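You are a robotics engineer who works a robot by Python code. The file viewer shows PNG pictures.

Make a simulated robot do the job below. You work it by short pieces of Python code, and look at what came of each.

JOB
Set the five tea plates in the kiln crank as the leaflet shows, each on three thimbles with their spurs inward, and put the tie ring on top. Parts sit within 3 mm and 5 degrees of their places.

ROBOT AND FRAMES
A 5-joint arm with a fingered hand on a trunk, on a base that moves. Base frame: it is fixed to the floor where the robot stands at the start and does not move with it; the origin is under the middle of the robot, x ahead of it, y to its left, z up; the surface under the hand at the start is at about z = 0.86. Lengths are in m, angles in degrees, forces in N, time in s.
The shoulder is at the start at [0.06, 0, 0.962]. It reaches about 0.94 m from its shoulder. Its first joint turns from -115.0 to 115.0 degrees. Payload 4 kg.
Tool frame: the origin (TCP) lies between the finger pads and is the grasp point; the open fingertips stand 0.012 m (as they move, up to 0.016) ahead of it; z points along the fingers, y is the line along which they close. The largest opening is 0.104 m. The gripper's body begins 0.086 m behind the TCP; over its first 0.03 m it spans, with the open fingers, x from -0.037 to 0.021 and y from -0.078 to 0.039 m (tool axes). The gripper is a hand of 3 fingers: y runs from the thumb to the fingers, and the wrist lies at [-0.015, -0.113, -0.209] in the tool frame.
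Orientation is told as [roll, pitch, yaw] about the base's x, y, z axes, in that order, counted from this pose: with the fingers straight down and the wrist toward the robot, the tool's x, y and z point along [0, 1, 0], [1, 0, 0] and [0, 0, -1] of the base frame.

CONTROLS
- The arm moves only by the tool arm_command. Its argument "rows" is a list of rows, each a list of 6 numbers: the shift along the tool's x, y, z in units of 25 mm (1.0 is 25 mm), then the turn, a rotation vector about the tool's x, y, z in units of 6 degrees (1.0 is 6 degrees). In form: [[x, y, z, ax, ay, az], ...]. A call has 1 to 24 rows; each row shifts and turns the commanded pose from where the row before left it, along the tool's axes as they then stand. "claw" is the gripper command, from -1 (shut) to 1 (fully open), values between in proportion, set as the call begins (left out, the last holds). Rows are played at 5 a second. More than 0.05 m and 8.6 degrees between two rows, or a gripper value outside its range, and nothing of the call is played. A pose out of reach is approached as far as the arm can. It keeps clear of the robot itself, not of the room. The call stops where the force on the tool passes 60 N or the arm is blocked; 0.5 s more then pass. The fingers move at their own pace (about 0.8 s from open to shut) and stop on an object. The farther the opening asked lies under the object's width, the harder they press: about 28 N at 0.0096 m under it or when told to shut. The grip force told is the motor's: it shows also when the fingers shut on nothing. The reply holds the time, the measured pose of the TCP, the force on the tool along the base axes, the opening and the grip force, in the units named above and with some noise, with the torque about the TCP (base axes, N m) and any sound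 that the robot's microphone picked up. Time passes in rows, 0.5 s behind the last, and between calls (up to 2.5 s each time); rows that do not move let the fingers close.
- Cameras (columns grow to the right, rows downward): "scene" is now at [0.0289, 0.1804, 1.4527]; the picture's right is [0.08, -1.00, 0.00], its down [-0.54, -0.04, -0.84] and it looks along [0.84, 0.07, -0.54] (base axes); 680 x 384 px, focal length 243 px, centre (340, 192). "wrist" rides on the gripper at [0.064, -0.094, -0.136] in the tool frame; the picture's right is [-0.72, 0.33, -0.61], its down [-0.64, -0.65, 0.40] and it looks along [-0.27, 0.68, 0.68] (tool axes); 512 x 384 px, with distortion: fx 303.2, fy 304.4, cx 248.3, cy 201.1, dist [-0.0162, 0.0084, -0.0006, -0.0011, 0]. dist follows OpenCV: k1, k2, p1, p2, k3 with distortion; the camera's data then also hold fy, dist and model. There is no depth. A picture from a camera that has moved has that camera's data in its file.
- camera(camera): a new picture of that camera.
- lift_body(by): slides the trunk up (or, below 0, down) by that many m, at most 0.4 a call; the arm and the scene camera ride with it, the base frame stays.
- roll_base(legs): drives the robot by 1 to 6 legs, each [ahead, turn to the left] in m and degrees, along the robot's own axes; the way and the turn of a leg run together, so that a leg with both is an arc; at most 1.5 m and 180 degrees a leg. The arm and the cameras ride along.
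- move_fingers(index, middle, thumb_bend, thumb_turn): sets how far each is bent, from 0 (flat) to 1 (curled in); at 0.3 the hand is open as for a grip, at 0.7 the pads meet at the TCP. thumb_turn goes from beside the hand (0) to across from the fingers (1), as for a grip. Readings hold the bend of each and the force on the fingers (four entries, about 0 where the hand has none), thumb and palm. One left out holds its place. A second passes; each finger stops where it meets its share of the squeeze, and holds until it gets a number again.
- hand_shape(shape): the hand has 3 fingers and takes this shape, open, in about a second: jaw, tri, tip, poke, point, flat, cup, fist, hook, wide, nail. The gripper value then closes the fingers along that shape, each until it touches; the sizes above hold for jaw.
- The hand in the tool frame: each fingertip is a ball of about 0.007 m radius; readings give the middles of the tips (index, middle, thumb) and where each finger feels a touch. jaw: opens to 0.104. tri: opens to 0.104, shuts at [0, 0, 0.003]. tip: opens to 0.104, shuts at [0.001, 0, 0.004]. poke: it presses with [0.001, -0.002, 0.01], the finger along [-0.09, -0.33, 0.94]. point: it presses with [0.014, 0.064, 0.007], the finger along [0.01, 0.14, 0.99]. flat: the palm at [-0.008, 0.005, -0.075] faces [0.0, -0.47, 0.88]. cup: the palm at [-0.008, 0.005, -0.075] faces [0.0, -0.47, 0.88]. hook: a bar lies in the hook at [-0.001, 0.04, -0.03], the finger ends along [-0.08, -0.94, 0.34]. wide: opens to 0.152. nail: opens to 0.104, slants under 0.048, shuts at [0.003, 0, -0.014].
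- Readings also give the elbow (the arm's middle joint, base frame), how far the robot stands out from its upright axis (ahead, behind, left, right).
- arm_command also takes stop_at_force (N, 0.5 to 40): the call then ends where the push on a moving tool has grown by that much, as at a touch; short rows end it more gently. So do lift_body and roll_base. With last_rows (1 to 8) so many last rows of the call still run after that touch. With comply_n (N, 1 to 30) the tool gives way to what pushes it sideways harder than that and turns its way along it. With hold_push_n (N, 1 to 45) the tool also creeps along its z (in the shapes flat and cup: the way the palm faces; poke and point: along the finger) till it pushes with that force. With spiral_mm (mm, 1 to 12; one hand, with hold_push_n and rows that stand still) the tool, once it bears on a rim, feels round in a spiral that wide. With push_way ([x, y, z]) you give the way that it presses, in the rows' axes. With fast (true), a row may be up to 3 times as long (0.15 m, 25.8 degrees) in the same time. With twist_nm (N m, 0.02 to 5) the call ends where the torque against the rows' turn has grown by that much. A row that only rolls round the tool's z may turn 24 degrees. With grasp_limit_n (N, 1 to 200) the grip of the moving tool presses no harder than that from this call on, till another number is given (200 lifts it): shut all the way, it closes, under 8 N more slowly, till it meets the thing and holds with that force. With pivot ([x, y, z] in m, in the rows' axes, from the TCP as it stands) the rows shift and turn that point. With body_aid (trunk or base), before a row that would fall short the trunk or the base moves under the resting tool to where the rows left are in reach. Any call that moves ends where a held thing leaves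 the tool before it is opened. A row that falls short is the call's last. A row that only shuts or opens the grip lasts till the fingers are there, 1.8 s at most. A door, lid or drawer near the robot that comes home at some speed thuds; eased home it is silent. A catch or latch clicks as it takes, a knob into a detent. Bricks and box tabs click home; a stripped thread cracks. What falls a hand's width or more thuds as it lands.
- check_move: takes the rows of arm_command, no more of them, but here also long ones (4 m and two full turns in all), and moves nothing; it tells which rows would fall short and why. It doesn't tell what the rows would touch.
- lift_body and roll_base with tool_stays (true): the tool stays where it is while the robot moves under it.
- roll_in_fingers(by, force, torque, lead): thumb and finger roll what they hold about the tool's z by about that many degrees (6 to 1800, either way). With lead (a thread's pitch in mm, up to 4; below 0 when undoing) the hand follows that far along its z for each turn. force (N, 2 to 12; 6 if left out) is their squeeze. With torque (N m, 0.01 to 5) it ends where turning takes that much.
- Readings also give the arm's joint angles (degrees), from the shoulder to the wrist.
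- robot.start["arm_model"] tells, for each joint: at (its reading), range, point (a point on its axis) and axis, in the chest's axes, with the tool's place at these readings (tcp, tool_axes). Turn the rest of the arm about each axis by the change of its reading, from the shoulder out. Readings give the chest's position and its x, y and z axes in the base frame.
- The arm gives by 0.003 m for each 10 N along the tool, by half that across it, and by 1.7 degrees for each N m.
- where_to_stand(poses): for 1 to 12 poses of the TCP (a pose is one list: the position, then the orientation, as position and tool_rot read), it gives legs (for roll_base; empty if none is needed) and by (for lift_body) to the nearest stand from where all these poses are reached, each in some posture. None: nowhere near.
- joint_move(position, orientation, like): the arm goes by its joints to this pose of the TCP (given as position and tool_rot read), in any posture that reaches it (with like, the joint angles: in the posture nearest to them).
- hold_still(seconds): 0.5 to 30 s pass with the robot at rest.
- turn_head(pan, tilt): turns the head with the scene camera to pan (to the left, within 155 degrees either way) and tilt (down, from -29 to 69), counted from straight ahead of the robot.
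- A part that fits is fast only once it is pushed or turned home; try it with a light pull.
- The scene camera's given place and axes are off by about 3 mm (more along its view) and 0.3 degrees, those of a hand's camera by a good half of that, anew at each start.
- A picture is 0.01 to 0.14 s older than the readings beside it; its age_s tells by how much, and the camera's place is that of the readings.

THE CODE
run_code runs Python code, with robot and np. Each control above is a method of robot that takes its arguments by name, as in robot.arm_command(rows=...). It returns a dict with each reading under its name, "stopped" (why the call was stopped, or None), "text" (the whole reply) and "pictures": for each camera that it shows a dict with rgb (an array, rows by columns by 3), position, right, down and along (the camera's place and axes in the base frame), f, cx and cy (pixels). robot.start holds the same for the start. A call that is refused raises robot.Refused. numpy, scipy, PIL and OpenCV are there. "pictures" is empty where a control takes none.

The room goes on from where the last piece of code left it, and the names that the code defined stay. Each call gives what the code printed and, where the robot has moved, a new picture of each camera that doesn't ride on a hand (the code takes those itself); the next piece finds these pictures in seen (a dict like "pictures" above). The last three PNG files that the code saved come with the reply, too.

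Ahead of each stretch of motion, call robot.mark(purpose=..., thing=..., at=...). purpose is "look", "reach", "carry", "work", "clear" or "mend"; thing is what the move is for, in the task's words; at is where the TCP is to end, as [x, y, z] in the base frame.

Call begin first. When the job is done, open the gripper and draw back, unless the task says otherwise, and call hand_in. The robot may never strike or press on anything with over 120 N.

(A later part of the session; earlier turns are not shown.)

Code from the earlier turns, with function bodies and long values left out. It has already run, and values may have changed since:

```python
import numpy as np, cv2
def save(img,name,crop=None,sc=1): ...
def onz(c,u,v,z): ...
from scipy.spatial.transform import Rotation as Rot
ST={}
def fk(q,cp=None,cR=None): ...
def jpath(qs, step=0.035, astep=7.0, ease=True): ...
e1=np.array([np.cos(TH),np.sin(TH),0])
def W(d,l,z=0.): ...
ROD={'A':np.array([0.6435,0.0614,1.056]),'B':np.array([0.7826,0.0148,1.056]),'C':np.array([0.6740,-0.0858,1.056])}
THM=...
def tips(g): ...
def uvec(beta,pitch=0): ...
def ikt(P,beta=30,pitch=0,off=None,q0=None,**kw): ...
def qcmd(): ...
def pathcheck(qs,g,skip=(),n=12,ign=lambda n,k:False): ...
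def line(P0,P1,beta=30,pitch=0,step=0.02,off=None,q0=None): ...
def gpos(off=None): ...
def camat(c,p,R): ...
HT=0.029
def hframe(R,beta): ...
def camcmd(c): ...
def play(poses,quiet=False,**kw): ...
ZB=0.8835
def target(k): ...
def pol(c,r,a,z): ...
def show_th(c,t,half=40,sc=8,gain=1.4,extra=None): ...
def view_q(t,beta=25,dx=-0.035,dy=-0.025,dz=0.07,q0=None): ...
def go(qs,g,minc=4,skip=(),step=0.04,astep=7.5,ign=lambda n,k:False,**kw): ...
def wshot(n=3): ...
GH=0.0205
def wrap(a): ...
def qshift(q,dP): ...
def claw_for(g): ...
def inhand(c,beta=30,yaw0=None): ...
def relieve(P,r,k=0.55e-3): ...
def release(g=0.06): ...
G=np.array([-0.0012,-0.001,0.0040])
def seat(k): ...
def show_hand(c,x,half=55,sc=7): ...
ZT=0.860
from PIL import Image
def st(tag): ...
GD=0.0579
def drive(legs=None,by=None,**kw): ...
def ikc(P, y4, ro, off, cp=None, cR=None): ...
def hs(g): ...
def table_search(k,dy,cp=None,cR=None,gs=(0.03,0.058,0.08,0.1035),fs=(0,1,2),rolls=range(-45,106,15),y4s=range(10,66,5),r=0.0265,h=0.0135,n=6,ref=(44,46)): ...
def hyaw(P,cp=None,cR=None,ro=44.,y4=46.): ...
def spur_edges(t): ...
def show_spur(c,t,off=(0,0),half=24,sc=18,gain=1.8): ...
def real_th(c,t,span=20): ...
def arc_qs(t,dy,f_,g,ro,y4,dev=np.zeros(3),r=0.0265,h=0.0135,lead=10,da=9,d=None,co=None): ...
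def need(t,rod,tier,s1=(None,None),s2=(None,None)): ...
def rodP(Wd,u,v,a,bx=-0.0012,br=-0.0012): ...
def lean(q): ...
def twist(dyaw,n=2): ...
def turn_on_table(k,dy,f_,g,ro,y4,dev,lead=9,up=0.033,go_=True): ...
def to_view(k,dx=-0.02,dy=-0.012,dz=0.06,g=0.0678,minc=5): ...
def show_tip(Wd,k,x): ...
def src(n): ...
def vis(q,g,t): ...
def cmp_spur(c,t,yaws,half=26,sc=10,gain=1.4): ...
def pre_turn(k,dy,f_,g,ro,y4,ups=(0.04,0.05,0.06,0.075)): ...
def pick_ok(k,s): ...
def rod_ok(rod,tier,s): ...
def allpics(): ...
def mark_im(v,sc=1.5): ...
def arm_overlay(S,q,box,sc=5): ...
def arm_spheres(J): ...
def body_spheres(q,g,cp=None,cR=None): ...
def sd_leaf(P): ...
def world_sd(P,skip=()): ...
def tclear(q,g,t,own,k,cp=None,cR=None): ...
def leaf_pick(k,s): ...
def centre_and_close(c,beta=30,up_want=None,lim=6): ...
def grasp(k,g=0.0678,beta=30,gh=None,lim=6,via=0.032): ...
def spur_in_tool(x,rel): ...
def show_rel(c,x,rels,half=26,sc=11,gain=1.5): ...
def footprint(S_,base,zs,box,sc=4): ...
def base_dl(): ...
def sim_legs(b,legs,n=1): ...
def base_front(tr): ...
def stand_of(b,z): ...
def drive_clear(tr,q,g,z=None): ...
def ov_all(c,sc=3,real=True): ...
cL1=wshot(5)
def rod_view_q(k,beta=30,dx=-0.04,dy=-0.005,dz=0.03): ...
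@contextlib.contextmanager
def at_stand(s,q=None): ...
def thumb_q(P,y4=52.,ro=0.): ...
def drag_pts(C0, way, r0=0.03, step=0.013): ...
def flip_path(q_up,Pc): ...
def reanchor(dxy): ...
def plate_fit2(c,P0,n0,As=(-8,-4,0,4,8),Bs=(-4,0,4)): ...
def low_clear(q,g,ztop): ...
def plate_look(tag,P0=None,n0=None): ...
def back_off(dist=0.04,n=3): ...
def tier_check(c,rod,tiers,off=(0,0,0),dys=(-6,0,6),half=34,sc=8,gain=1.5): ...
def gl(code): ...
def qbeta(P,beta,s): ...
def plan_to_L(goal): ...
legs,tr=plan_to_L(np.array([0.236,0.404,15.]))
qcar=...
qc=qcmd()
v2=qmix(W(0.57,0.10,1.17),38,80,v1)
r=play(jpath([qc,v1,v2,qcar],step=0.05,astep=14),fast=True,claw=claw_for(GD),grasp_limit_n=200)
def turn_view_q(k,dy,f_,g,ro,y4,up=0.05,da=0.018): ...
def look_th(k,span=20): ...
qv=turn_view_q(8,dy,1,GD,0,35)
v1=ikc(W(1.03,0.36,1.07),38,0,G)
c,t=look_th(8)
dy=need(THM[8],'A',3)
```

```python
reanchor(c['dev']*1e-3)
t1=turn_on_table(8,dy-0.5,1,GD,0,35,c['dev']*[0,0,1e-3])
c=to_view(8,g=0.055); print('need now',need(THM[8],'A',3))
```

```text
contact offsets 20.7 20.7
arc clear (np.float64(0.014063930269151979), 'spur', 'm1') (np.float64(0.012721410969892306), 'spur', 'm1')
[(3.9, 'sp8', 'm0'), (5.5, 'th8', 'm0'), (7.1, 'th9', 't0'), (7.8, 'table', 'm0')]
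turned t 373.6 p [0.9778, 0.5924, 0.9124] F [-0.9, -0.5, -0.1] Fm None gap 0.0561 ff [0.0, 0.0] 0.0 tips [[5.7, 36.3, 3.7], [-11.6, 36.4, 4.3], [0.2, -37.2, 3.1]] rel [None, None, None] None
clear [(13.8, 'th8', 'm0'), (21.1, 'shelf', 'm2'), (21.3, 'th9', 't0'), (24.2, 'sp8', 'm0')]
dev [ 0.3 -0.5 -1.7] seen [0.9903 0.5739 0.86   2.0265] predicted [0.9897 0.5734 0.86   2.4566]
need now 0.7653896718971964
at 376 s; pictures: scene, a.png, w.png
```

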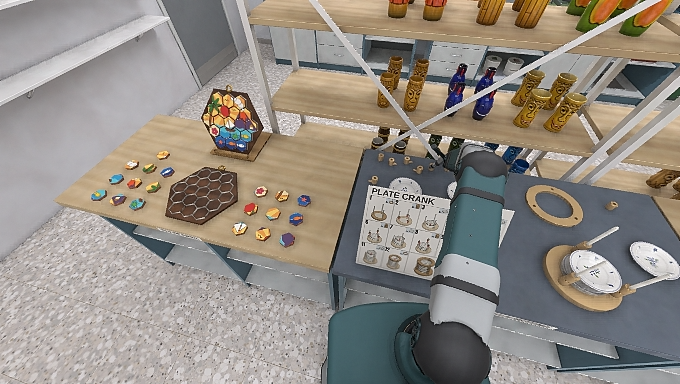

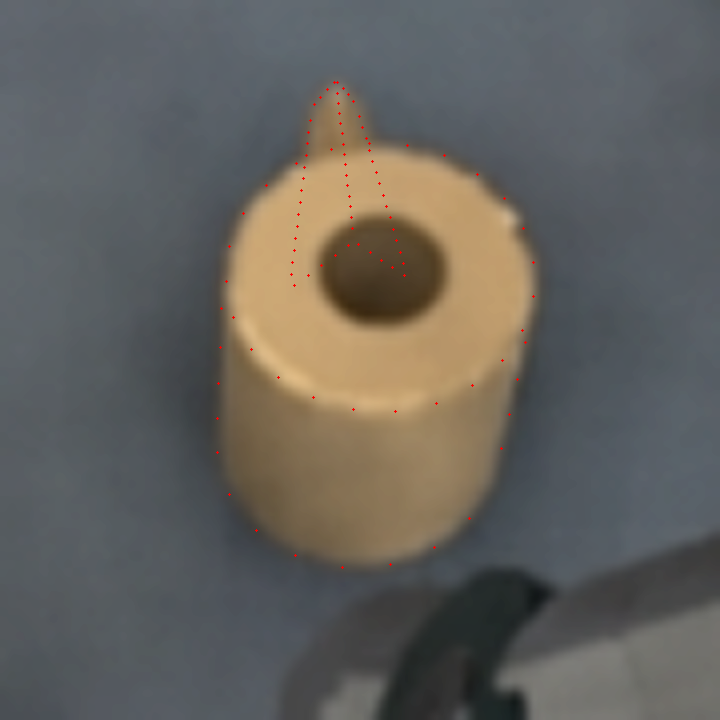

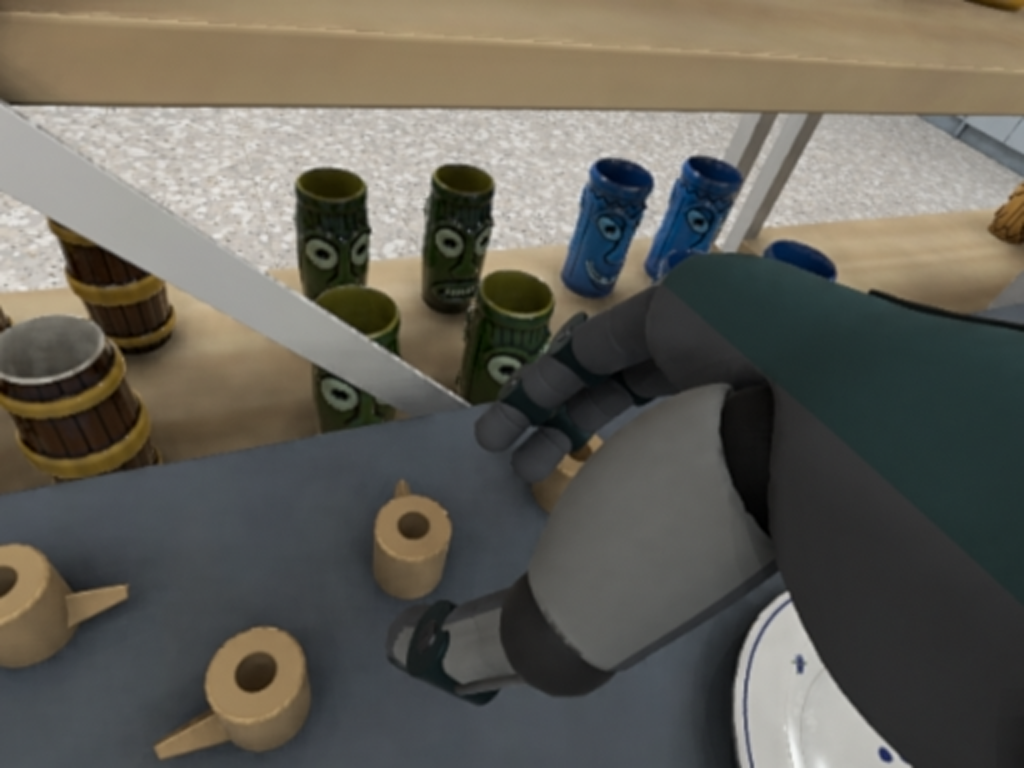

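```python
REL,cg=grasp(8,g=0.055,gh=0.0215); print('rel',REL,'wanted',wrap(target('A')-hyaw(np.r_[ROD['A'][:2],0.963])))
c=wshot(); x=inhand(c); x2=x.copy(); x2[3:]=[29.5,1]; Image.fromarray(show_rel(c,x2,[REL-3,REL,REL+3])).save('a.png')
```

```text
clear [(9.4, 'sp8', 'i0'), (9.4, 'table', 'm0'), (9.5, 'th7', 'm1'), (12.5, 'th9', 't0')]
at grasp [0.9923 0.5738 0.86   2.6192] [-1.1 -0.3 -1.8]
before closing: x 0.4 y 0.5 up 9.4 [43, 40, 40] [30.9  3.5]
t 379.0 p [0.9896, 0.5728, 0.8846] rot [30.5, -0.2, -29.0] F [0.5, 0.1, 0.5] gap 0.0173 grip 6.4 stop None
closed t 379.0 p [0.9896, 0.5728, 0.8846] F [0.5, 0.1, 0.5] Fm [-0.19, 0.01, -0.01] gap 0.0173 ff [3.7, 2.4] 6.3 tips [[5.7, 17.6, 3.7], [-11.0, 15.5, 4.0], [0.3, -19.8, 3.9]] rel [[-0.6, -5.8, 0.8], [2.4, -5.9, 1.7], [-0.3, 7.1, 0.1]] None
rel 31.390043018794387 wanted 31.689799529111525
in hand: x 0.4 y 0.7 up 10.1 [52, 40, 29] tilt [30.7  4.9]
at 379 s; pictures: scene, a.png
```

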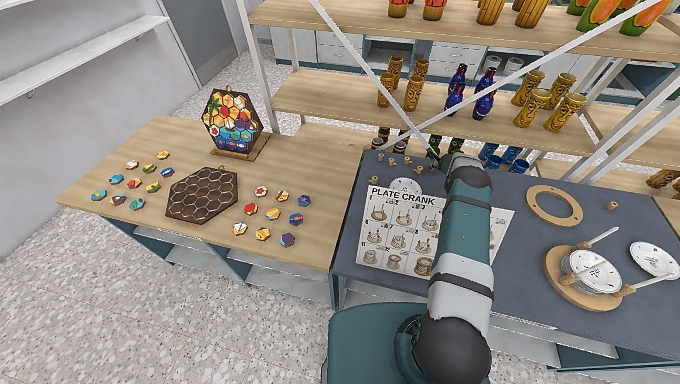

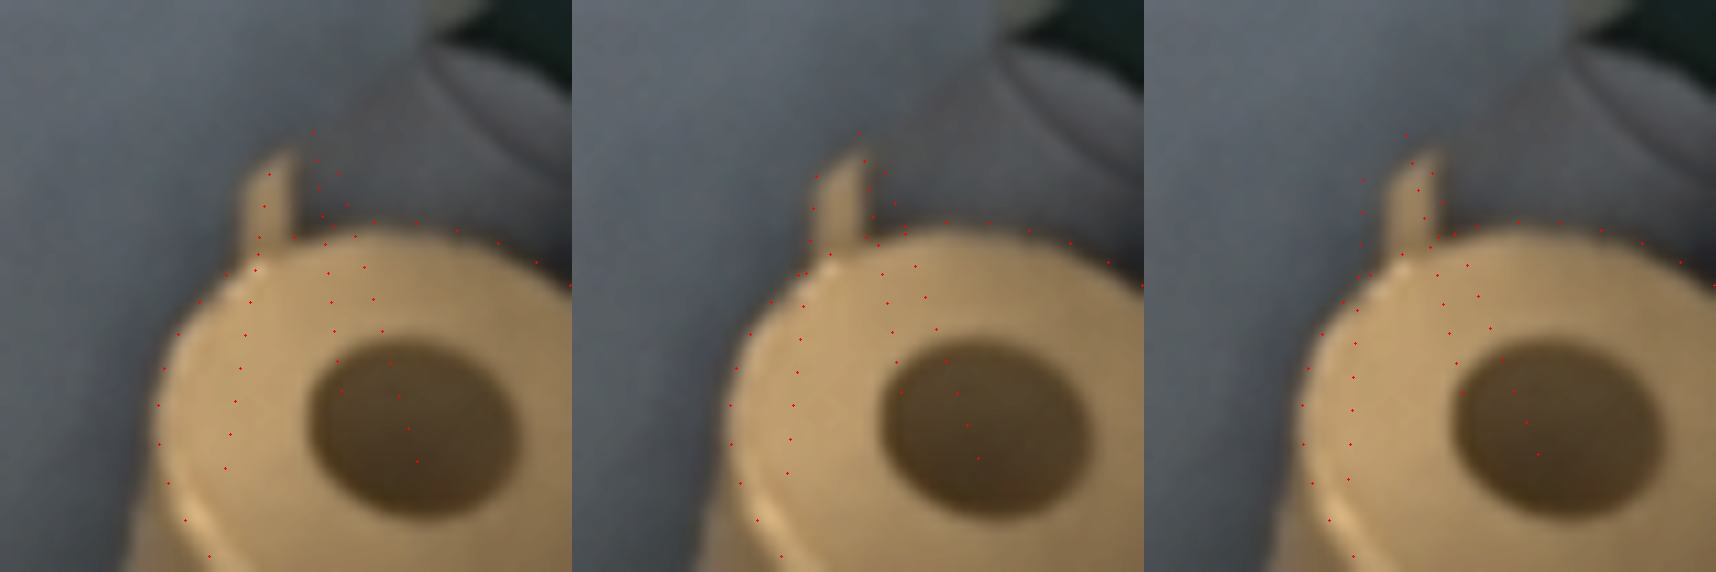

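```python
def carry_to(rod,vias,beta=30,minc=8):
    qv,a,b=rod_view_q(rod,beta); q0=qcmd()
    qs=[qshift(q0,np.array([0,0,0.035])-0.008*e1)]
    for v in vias: qs.append(ikt(v,beta,0,G,ikc(v,46,44,G))[0])
    robot.mark(purpose='carry',thing='thimble',at=[float(ROD[rod][0]),float(ROD[rod][1]),float(seat(rod)+GH)])
    go(qs+[qv],0.02,minc=minc); st('view'); Wd=wshot(); x=inhand(Wd,beta); print('  centre y by thumb',round((ST['r']['fingertips'][2][1]+0.0185-G[1])*1e3,1)); show_tip(Wd,rod,x)
    return Wd,a,b,x
THM.pop(8)
Wd,a,b,x=carry_to('A',[W(1.0,0.27,1.04),W(0.83,0.07,1.13)])
```

```text
clear [(9.4, 'table', 'm0'), (11.5, 'th7', 'm2'), (23.7, 'th9', 't1'), (36.7, 'sp7', 'm2')]
t 384.1 p [0.6009, 0.0606, 1.1051] rot [30.2, 0.2, -83.3] F [0.3, -0.8, -0.4] gap 0.0183 grip 6.2 stop None
view t 384.1 p [0.6009, 0.0606, 1.1051] F [0.3, -0.8, -0.4] Fm None gap 0.0183 ff [3.9, 3.1] 6.6 tips [[6.3, 15.6, 3.6], [-11.0, 15.5, 4.0], [0.3, -19.8, 3.9]] rel [[-1.3, -3.8, -0.1], [2.2, -5.5, 0.5], [0.3, 6.5, -1.1]] None
in hand: x 0.4 y 0.8 up 10.0 [53, 40, 29] tilt [29.4  3.9]
  centre y by thumb -0.3
tip predicted [175.   277.48] (149, 252, 16) dev [-0.9  0.4 -7. ]
at 384 s; pictures: scene, a.png
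```

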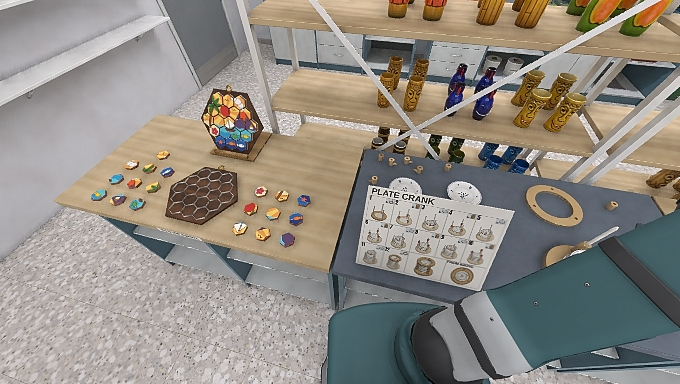

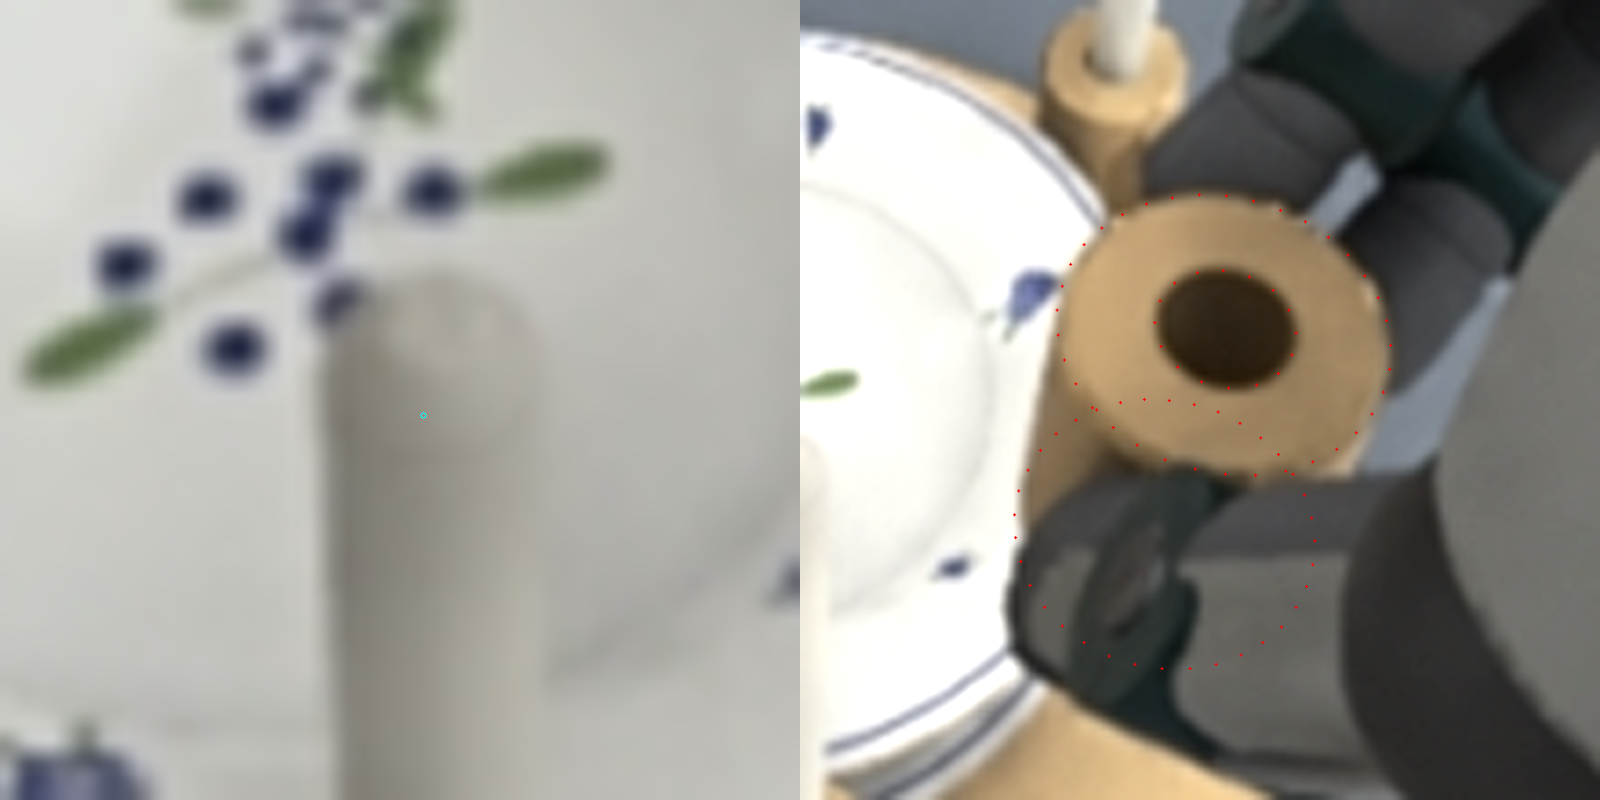

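```python
print(ST['r']['text']); print(ST['cp'],ST['q'],qcmd(),ST['cmd'][0],fk(ST['q'])[0])
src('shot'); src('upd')
Wd=wshot(); print(Wd['dev'])
```

```text
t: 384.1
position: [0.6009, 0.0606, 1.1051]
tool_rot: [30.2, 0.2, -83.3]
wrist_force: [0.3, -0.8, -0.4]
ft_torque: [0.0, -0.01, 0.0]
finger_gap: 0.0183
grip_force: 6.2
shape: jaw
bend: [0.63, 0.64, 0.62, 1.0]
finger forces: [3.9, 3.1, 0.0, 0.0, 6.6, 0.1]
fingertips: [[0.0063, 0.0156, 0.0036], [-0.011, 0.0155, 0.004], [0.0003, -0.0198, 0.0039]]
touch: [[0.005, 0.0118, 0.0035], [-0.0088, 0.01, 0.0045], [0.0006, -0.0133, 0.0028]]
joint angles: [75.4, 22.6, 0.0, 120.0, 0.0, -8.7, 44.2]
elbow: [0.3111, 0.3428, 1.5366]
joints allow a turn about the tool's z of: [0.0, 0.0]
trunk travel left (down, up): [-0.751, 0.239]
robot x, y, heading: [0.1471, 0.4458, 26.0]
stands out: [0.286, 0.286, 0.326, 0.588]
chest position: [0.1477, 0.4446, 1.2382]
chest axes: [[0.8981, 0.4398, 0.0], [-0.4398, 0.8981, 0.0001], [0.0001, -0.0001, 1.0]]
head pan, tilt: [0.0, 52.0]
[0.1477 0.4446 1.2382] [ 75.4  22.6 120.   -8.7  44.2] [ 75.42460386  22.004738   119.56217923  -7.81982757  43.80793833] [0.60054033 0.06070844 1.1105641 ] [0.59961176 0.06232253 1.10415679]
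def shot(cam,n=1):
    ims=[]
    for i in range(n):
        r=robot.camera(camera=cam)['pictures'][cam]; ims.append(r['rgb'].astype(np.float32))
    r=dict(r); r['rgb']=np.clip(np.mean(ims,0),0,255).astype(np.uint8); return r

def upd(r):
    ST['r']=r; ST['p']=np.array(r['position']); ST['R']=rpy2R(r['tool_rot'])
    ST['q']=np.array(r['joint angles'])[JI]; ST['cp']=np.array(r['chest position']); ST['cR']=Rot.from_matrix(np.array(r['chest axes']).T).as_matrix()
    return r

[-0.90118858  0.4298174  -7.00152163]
at 384 s; pictures: none, as the robot has not moved
```

```python
def rod_real(Wd,u,v,a,bx=-0.0012): return onz(camat(Wd,*Wd['tool']),u,v,1.056)+bx*a
def real_pt(off): return ST['p']+ST['R']@off
def thread2(Pr,beta,pit,HB,side,dev0):
    P=np.array(Pr)-np.r_[dev0[:2],0]
    qs=[ikt(P+[0,0,0.016]+side*0.2,beta,pit,HB,ST['q'])[0],ikt(P+[0,0,0.008],beta,pit,HB,ST['q'])[0]]
    play(jpath([qcmd()]+qs,step=0.018,astep=5),quiet=True); e=real_pt(HB)-(Pr+[0,0,0.008]); print('error above the tip',(e*1e3).round(1))
    assert np.linalg.norm(e[:2])<0.006; z0=gpos(HB)[2]; P[:2]-=0.8*e[:2]; P[2]=1.056-np.clip(e[2],-0.006,0.002)
    r=play(line([*P[:2],z0],P+[0,0,-0.033],beta,pit,step=0.005,off=HB)+[fk(ikt(P+[0,0,-0.033],beta,pit,HB,ST['q'])[0])]*2,stop_at_force=3.5); print(r.get('mean force'),'real',real_pt(HB).round(4))
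    return P,r
u_,v_=149+437/16-0.5,252+322/16-0.5
Pr=rod_real(Wd,u_,v_,a); print(Pr,(Pr-ROD['A'])*1e3,(rod_real(Wd,u_,v_,a,0)-ROD['A'])*1e3)
```

```text
[0.64146819 0.06181811 1.056     ] [-0.1563461  -2.14096198  0.        ] [ 1.02480943 -1.92913276  0.        ]
at 384 s; pictures: none, as the robot has not moved
```

```python
Pr=0.5*(Pr+ROD['A']); BETA,PIT=29.7,1.0; HB=x[:3]+HT*uvec(BETA,PIT)
P,r=thread2(Pr,BETA,PIT,HB,-0.02*a,Wd['dev']*0.5e-3); st('thread')
```

```text
error above the tip [-1.   0.3 -6.2]
t 387.3 p [0.6397, 0.0617, 1.0467] rot [30.0, -0.9, -79.4] F [-0.6, 0.8, -0.2] gap 0.0176 grip 5.9 stop None
[-0.18, -0.07, -0.45] real [0.6411 0.0623 1.0237]
thread t 387.3 p [0.6397, 0.0617, 1.0467] F [-0.6, 0.8, -0.2] Fm [-0.18, -0.07, -0.45] gap 0.0176 ff [3.8, 3.0] 6.5 tips [[6.3, 15.6, 3.6], [-10.7, 12.9, 3.5], [0.8, -18.6, 2.2]] rel [[-1.4, -4.7, -0.7], [1.5, -2.2, 1.7], [-0.7, 5.1, 1.3]] None
at 387 s; pictures: scene
```

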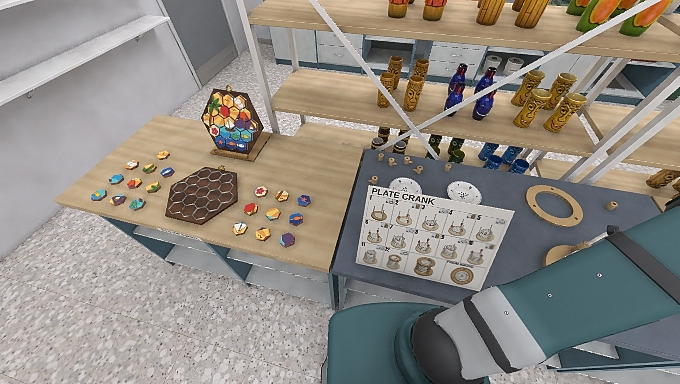

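```python
def lower2(P,zs,beta,pit,HB,step=0.013):
    z0=gpos(HB)[2]; ez=real_pt(HB)[2]-z0; zc=zs-ez
    if z0>zc+0.012:
        r=play(line([*P[:2],z0],[*P[:2],zc+0.006],beta,pit,step=step,off=HB),quiet=True)
        assert not r['stopped'] and np.linalg.norm(r['wrist_force'])<5
    ez=real_pt(HB)[2]-gpos(HB)[2]; zc=zs-ez
    r=play(line([*P[:2],gpos(HB)[2]],[*P[:2],zc-0.004],beta,pit,step=0.002,off=HB),stop_at_force=2.5); print('bottom at',gpos(HB).round(4),real_pt(HB).round(4),'seat',zs); return r
def seat_look(rod,zs,yaws,P):
    c=wshot(4); cc=dict(c); cc['cmd']=c['tool']; tt=np.r_[real_pt(HB)[:2],real_pt(HB)[2],yaws[1]]
    Image.fromarray(cmp_spur(cc,tt,yaws,half=32,sc=9)).save('a.png'); save(c['rgb'],'w.png',sc=2); return c
P=relieve(P,r); zs=seat('A'); r=lower2(P,zs,BETA,PIT,HB); st('low'); print('predicted yaw',ST['r']['tool_rot'][2]+REL)
c=seat_look('A',zs,[-52,-48,-44],P)
```

```text
t 390.1 p [0.6418, 0.0621, 0.9658] rot [29.8, -0.8, -79.5] F [-0.4, 1.4, -0.5] gap 0.0168 grip 6.3 stop stopped in row 4: the force on the tool changed by as much as was asked; the commanded pose now lies on the row's line, as far along as the tool got
bottom at [0.6428 0.0625 0.9427] [0.6431 0.0627 0.9427] seat 0.9415
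low t 390.1 p [0.6418, 0.0621, 0.9658] F [-0.4, 1.4, -0.5] Fm None gap 0.0168 ff [3.7, 2.6] 6.5 tips [[5.3, 15.5, 3.2], [-10.7, 12.9, 3.5], [-0.1, -19.2, 2.5]] rel [[-1.0, -4.4, -1.2], [1.4, -3.4, 1.8], [0.4, 5.5, 0.6]] stopped in row 4: the force on the tool changed by as much as was asked; the commanded pose now lies on the row's line, as far along as the tool got
predicted yaw -48.10995698120561
at 390 s; pictures: scene, a.png, w.png
```

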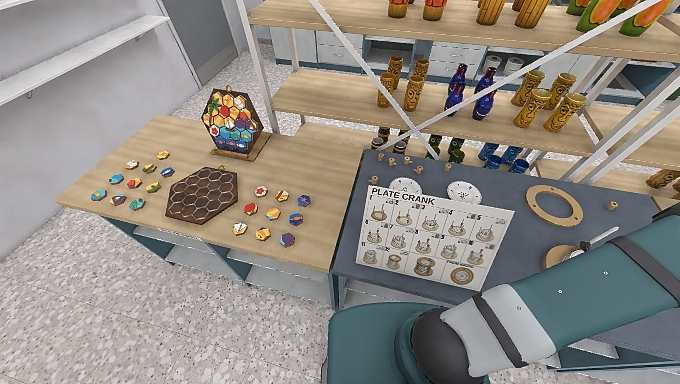

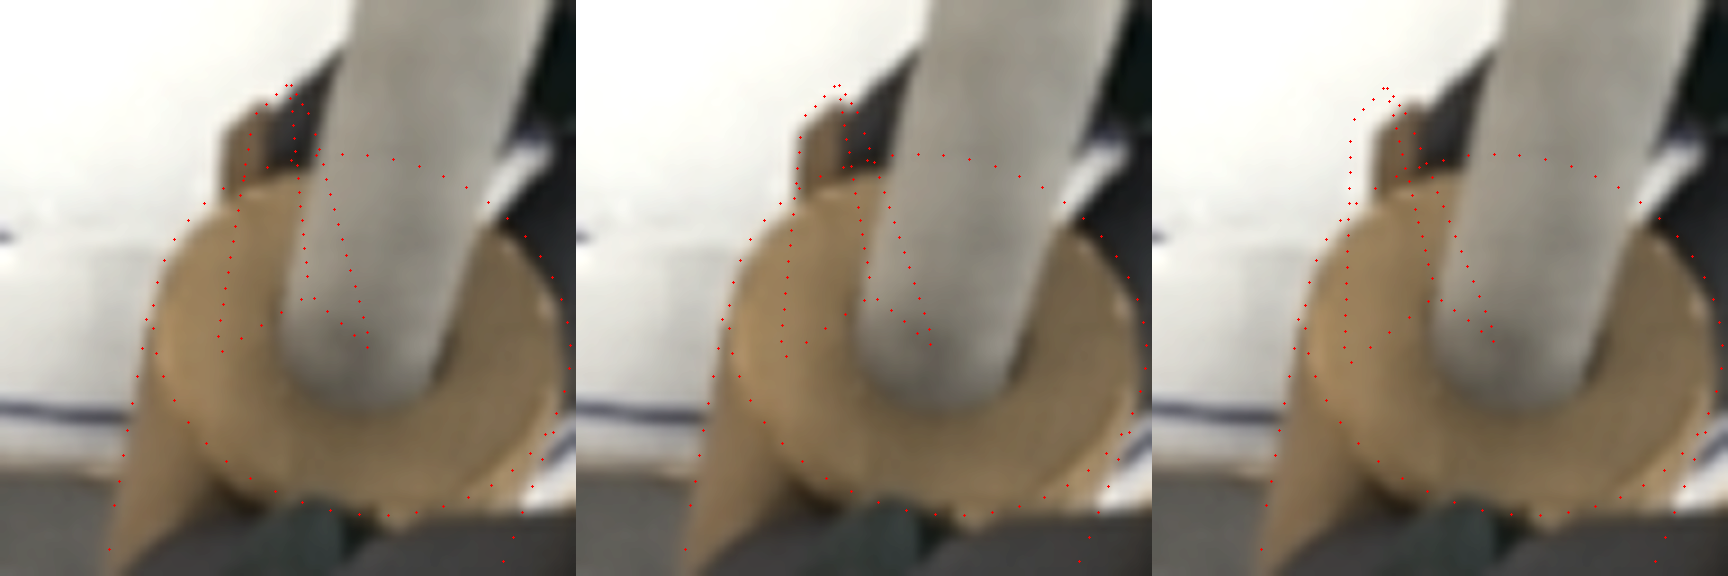

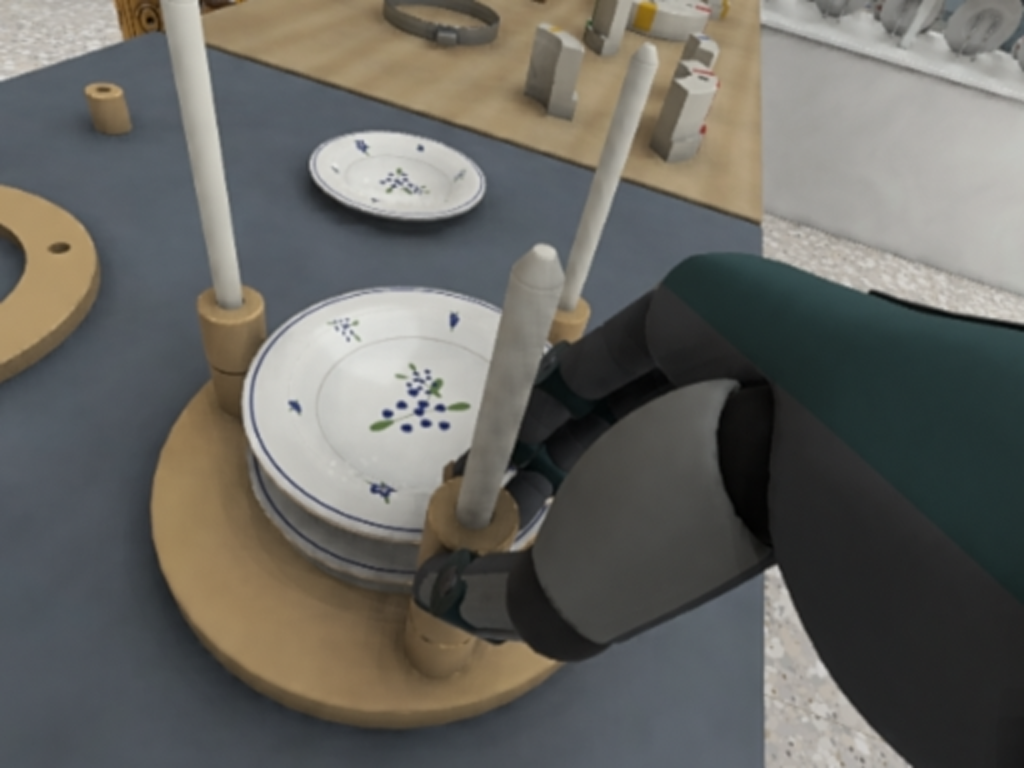

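```python
THM[8]=np.r_[ROD['A'][:2],zs,-48.0]
qb_=qbeta(THM[11][:3]+[0,0,GH],25.5,(ST['cp'],ST['cR'])); Y25,R25=lean(qb_),qb_[4]; print(Y25,R25)
def need2(t,rod,tier,y4=46.,ro=44.,s1=(None,None),s2=(None,None)):
    return wrap(target(rod)-(t[3]+hyaw(np.r_[ROD[rod][:2],ZB+HT*(tier-1)+GH],*s2,ro=ro,y4=y4)-hyaw(t[:3]+[0,0,GH],*s1,ro=ro,y4=y4)))
for k in (10,11):
    dy=need2(THM[k],'B',3,Y25,R25); o=table_search(k,dy,n=8,ref=(38,44))
```

```text
43.88633116903718 38.3982588609263
10 -30.923840481072546 59 found
   (9.4, 0.08, 'i', 15, 30, ('table', 'm0'))
   (9.3, 0.08, 'i', 0, 35, ('own', 'i1'))
   (7.1, 0.058, 'i', 15, 35, ('table', 'm0'))
   (6.8, 0.08, 'i', 15, 40, ('pl4', 't0'))
   (7.0, 0.08, 'i', 15, 35, ('pl4', 't0'))
   (6.7, 0.03, 'i', 15, 40, ('table', 'm0'))
   (6.5, 0.058, 'i', 15, 40, ('table', 'm0'))
   (7.7, 0.08, 'm', 90, 30, ('spur', 'm1'))
11 -15.662104453750288 168 found
   (11.9, 0.058, 'm', 90, 45, ('own', 'i0'))
   (12.3, 0.058, 'm', 90, 40, ('own', 'i0'))
   (11.6, 0.058, 'm', 90, 50, ('own', 'i0'))
   (12.7, 0.058, 'm', 90, 35, ('own', 'i0'))
   (11.3, 0.058, 'm', 90, 55, ('own', 'i0'))
   (10.4, 0.08, 'i', 15, 25, ('table', 'm0'))
   (13.1, 0.058, 'm', 90, 30, ('own', 'i0'))
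   (13.5, 0.058, 'm', 90, 25, ('own', 'i0'))
at 390 s; pictures: none, as the robot has not moved
```

```python
def exit_qs(beta,pit,ztop=1.09,side=0.025):
    a_,b_=hframe(ST['cmd'][1],beta); P0=gpos(); q1=ikt(P0+[0,0,0.015]-0.005*a_,beta,pit,G,ST['q'])[0]; z2=P0[2]+0.06
    q2=ikt(P0+[0,0,0.06]-side*a_,beta,pit,G,q1)[0]; out=[q1,q2]
    if ztop>z2+0.02: out.append(ikt(np.r_[(P0-side*a_)[:2],ztop],beta,pit,G,q2)[0])
    return out
dy=need2(THM[11],'B',3,Y25,R25); qv=turn_view_q(11,dy,1,GD,90,40,da=0.0); print(vis(qv,GD,THM[11]))
ex=exit_qs(BETA,PIT,1.10); vs=[ikc(W(0.72,0.0,1.15),45,48,G),ikc(W(0.88,0.24,1.14),43,62,G),ikc(W(1.02,0.48,1.04),41,82,G)]
print(pathcheck([qcmd()]+ex+vs+[qv],GD))
robot.mark(purpose='clear',thing='thimble',at=list(map(float,fk(ex[-1])[0])))
release(GD)
robot.mark(purpose='reach',thing='thimble',at=list(map(float,fk(qv)[0])))
go(ex+vs+[qv],GD,minc=10); c,t=look_th(11)
```

```text
(np.float64(0.0), array([283., 263.]))
[(10.5, 'sp8', 'i0'), (13.4, 'th8', 't0'), (17.3, 'pl0', 'm0'), (18.2, 'rodA', 'palm')]
t 391.7 p [0.642, 0.0619, 0.9656] rot [30.0, -0.9, -79.3] F [0.3, -0.2, 0.3] gap 0.0572 grip 0.0 stop None
clear [(10.5, 'sp8', 'i0'), (13.4, 'th8', 't0'), (17.3, 'pl0', 'm0'), (18.2, 'rodA', 'palm')]
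t 398.6 p [0.9337, 0.7528, 0.9547] rot [46.9, 27.2, -45.4] F [-0.8, 0.0, -0.2] gap 0.0573 grip 0.1 stop None
seen [  0.9376   0.7543   0.86   -76.5322] had [  0.9364   0.7539   0.86   -93.2   ] dev [-2.1 -2.7  3.9]
at 399 s; pictures: scene, a.png
```

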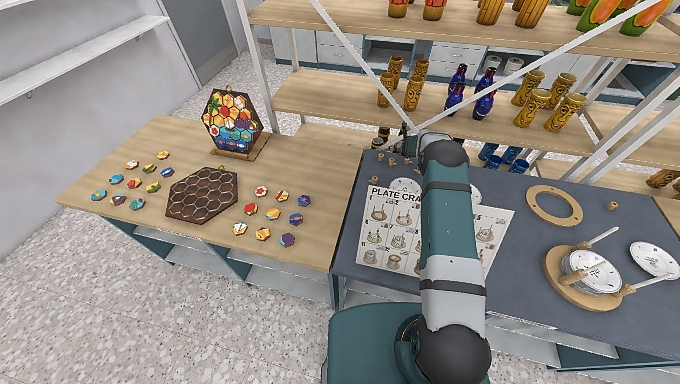

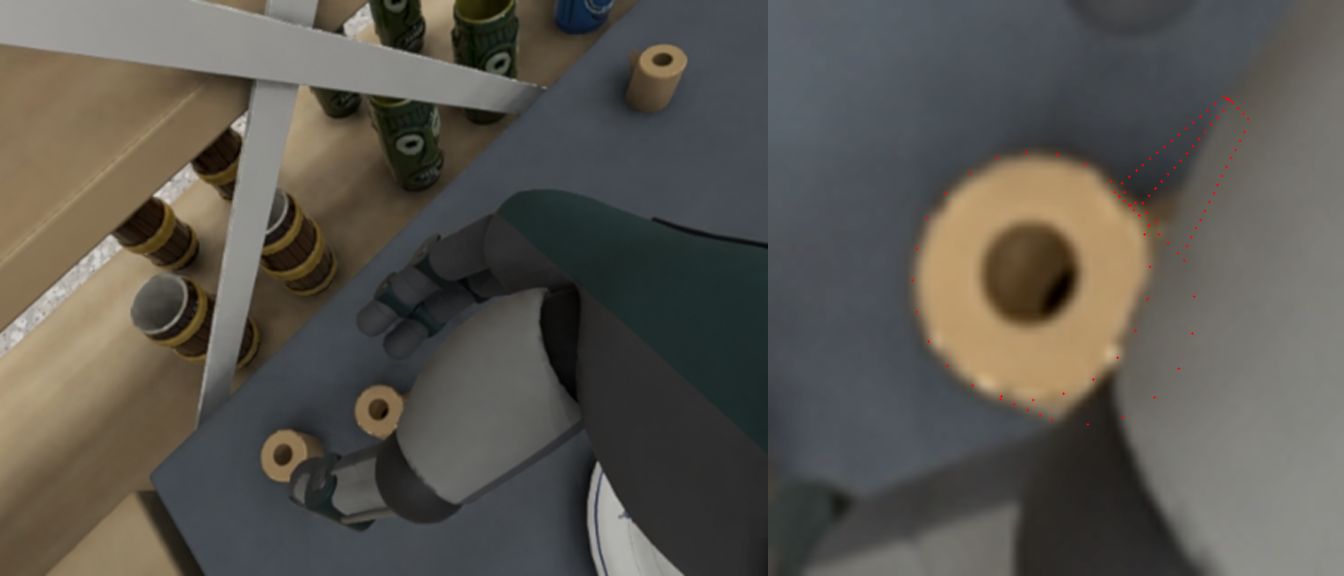

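```python
def reanchor(d,sag=0.0):
    ST['cmd']=(ST['cmd'][0]+np.r_[d[:2],d[2]-sag if len(d)>2 else 0],ST['cmd'][1])
cc=dict(cL1); cc.update(camcmd(cL1)); cc['position']=cL1['rep']; tt=np.r_[t[:2]-[0.002,0.002],ZT,-93.]
Image.fromarray(np.hstack([show_th(cc,np.r_[tt[:3],y_],22,10) for y_ in (-99,-93,-87)])).save('b.png')
THM[11]=np.r_[t[:3],-93.]; dv=c['dev']*1e-3
print('R mismatch',np.degrees(Rot.from_matrix(ST['cmd'][1].T@ST['R']).as_rotvec()).round(2))
```

```text
R mismatch [-0.    0.36 -0.37]
at 399 s; pictures: b.png
```

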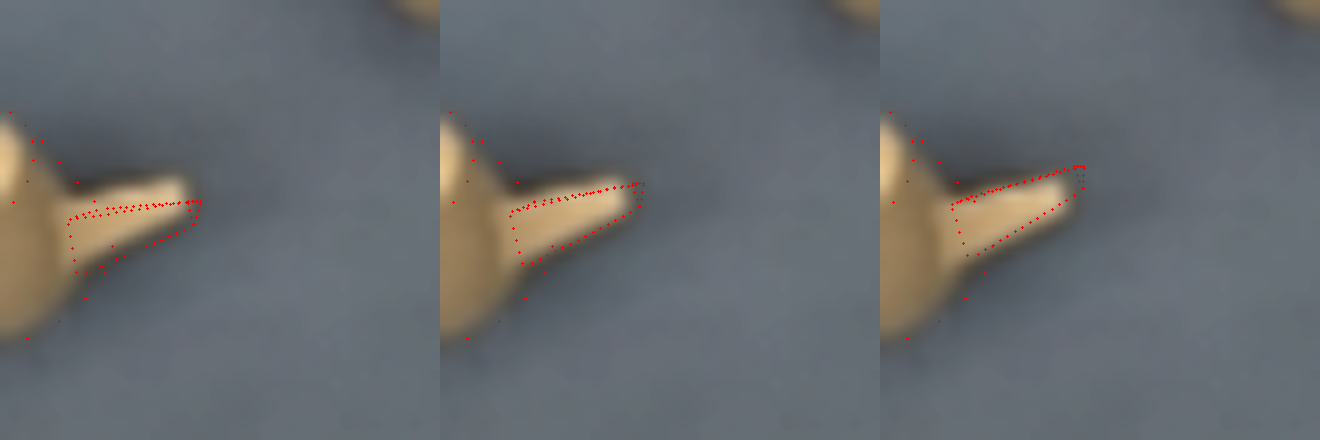

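```python
def to_view(k,beta=30,g=0.0678,minc=5,cands=((-0.02,-0.012,0.06),(-0.03,-0.012,0.06),(-0.04,-0.012,0.065),(-0.04,-0.025,0.07),(-0.05,-0.02,0.075)),span=15):
    t=THM[k]; q=ikc(t[:3]+[0,0,0.06],46,44,G)
    for dx,dy_,dz in cands:
        qv=view_q(t,beta,dx,dy_,dz,q0=q if q is not None else ST['q']); v_=vis(qv,g,t)
        if v_[0]>0.9: break
    print('view',dx,dy_,dz,v_); assert v_[0]>0.6
    robot.mark(purpose='reach',thing='thimble',at=list(map(float,t[:3]+[0,0,GH])))
    go([qv],max(g,ST['r']['finger_gap']),minc=minc,claw=claw_for(g),quiet=True)
    c,t2=look_th(k,span); THM[k]=t2; reanchor(c['dev']*1e-3,-0.0015); return c
THM[11][3]=-92.; reanchor(dv,-0.0015)
dy=need2(THM[11],'B',3,Y25,R25); print(dy)
t1=turn_on_table(11,dy+0.5,1,GD,90,40,np.array([0,0,-0.0015]))
c=to_view(11,25.5,g=0.058); print('need now',need2(THM[11],'B',3,Y25,R25))
```

```text
-16.851309959937993
contact offsets 20.6 20.6
arc clear (np.float64(0.014281171899459147), 'spur', 'm1') (np.float64(0.012358916620961191), 'own', 'i0')
[(4.0, 'sp11', 'm0'), (5.5, 'th11', 'm0'), (8.0, 'table', 'm0'), (10.5, 'th10', 'i1')]
turned t 401.5 p [0.9253, 0.7521, 0.9371] F [-0.1, -0.1, -0.5] Fm None gap 0.0573 ff [0.0, 0.1] 0.0 tips [[5.8, 35.8, 3.8], [-10.9, 35.8, 3.9], [0.1, -37.5, 2.9]] rel [None, None, None] None
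view -0.03 -0.012 0.06 (np.float64(1.0), array([213., 283.]))
clear [(16.4, 'th11', 'm0'), (26.0, 'th10', 'm0'), (27.6, 'sp11', 'm0'), (41.0, 'table', 'm0')]
seen [   0.9356    0.7544    0.86   -106.7434] had [   0.9348    0.7548    0.86   -108.3513] dev [0.1 0.1 0.3]
need now -2.0633726235282097
at 404 s; pictures: scene, a.png
```

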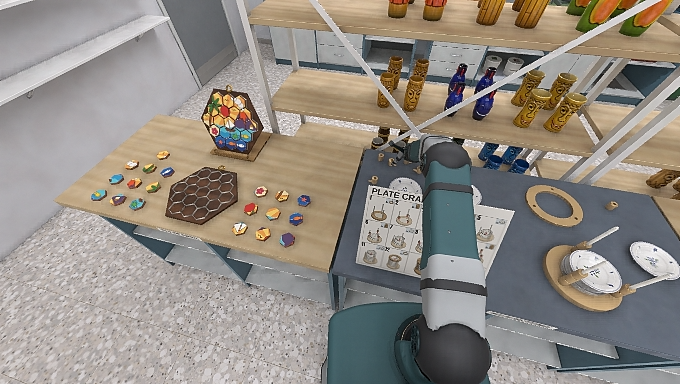

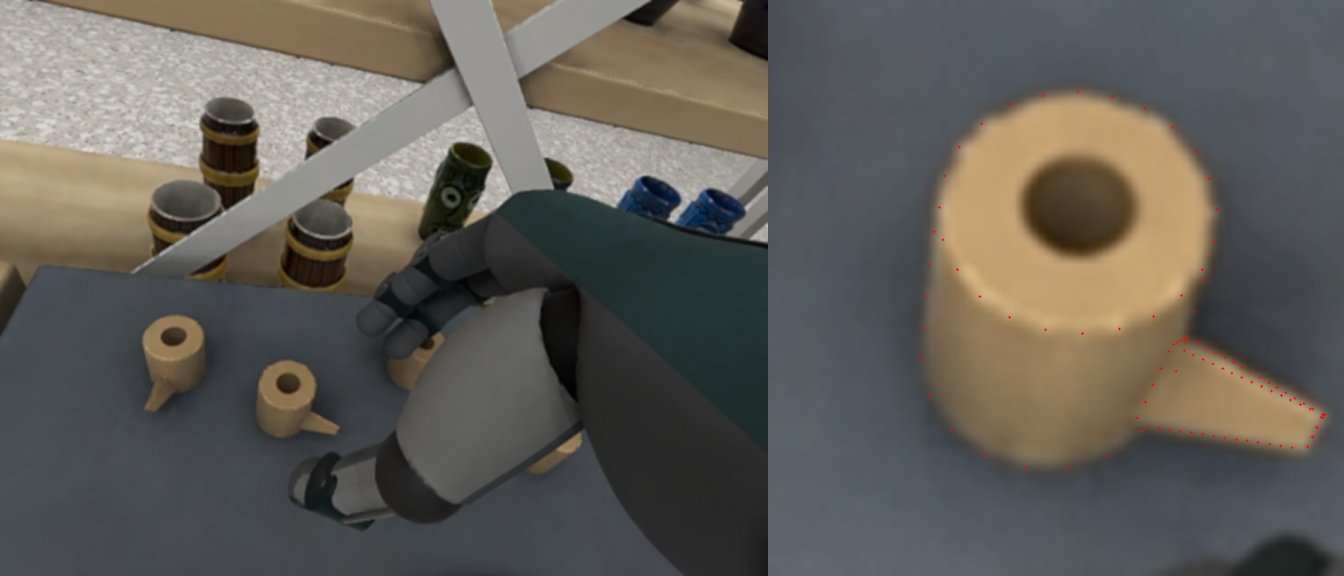

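```python
tk,_=real_th(c,THM[12],25); print(tk.round(4),THM[12].round(4)); THM[12]=tk
REL,cg=grasp(11,g=0.058,beta=25.5); print('rel',REL,'wanted',wrap(target('B')-hyaw(np.r_[ROD['B'][:2],0.963],ro=R25,y4=Y25)))
c=wshot(); x=inhand(c,25.5); Image.fromarray(show_hand(c,x)).save('a.png')
```

```text
[  0.9454   0.8108   0.86   179.9481] [  0.9424   0.8083   0.86   186.8   ]
clear [(9.0, 'table', 'm0'), (12.1, 'th10', 'm1'), (14.3, 'th11', 't0'), (27.2, 'sp11', 'm0')]
at grasp [   0.9368    0.7545    0.86   -107.1452] [-0.3  2.5 -1.3]
before closing: x -1.3 y 0.8 up 10.0 [49, 40, 28] [25.9  3.4]
t 407.3 p [0.9375, 0.7553, 0.885] rot [25.8, -0.1, -11.4] F [-0.4, 0.3, 0.4] gap 0.0196 grip 4.5 stop None
closed t 407.3 p [0.9375, 0.7553, 0.885] F [-0.4, 0.3, 0.4] Fm [0.08, -0.02, 0.06] gap 0.0196 ff [3.0, 1.2] 4.3 tips [[5.5, 15.0, 4.6], [-11.3, 14.2, 4.6], [-0.4, -20.8, 3.0]] rel [[-2.3, -3.8, -1.5], [3.2, -4.6, 0.2], [0.5, 6.1, 0.1]] None
rel -95.86096930365736 wanted -97.64607569495561
in hand: x 0.2 y -0.9 up 9.8 [60, 40, 28] tilt [26.   4.1]
at 407 s; pictures: scene, a.png
```

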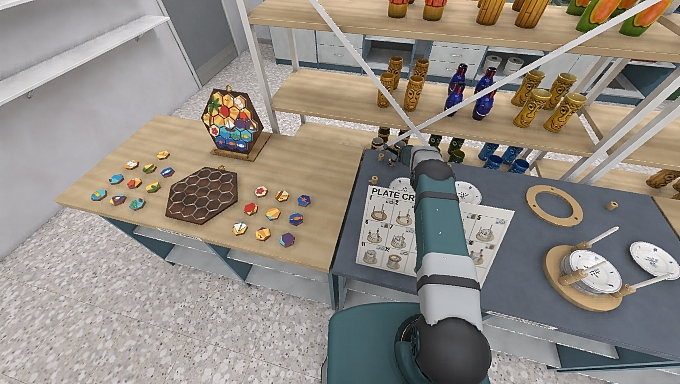

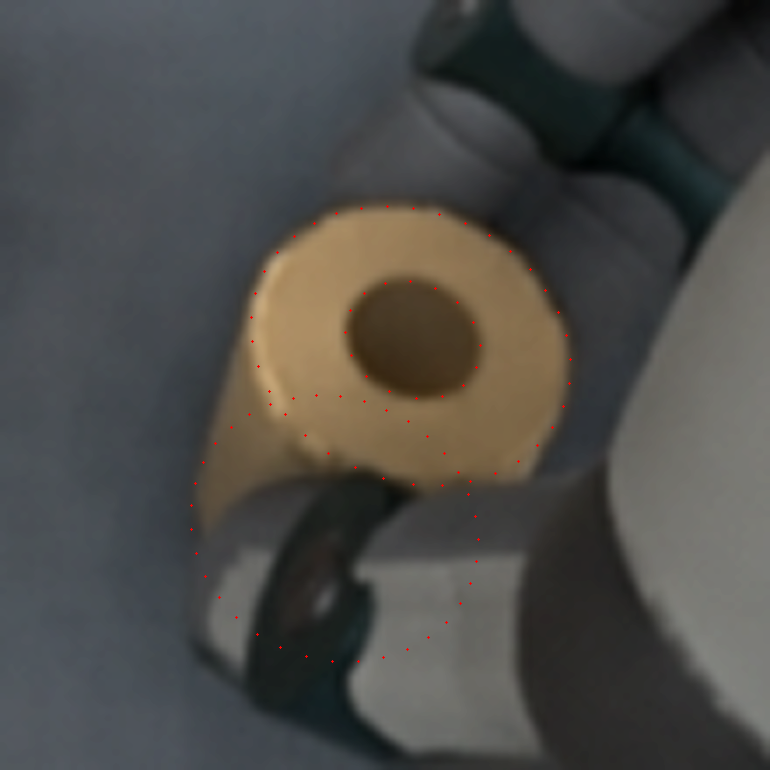

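```python
THM.pop(11)
Wd,a,b,x=carry_to('B',[W(1.01,0.44,1.02),W(0.91,0.13,1.12)],beta=25.5)
```

```text
clear [(10.0, 'table', 'm0'), (13.6, 'th10', 'm1'), (35.3, 'th12', 'i0'), (43.7, 'sp10', 'm2')]
t 412.3 p [0.7448, 0.0085, 1.1042] rot [25.8, 0.3, -73.1] F [0.3, -0.2, -0.2] gap 0.0179 grip 5.0 stop None
view t 412.3 p [0.7448, 0.0085, 1.1042] F [0.3, -0.2, -0.2] Fm None gap 0.0179 ff [3.9, 2.1] 5.6 tips [[5.7, 13.8, 4.1], [-11.3, 14.2, 4.6], [0.7, -20.1, 3.1]] rel [[-1.7, -4.0, -1.3], [3.2, -5.3, -0.1], [-0.3, 5.0, -0.9]] None
in hand: x -1.1 y 0.6 up 7.8 [57, 40, 24] tilt [18.2  3.5]
  centre y by thumb -0.6
tip predicted [170.4  272.81] (145, 247, 16) dev [ 0.2  1.3 -7. ]
at 412 s; pictures: scene, a.png
```

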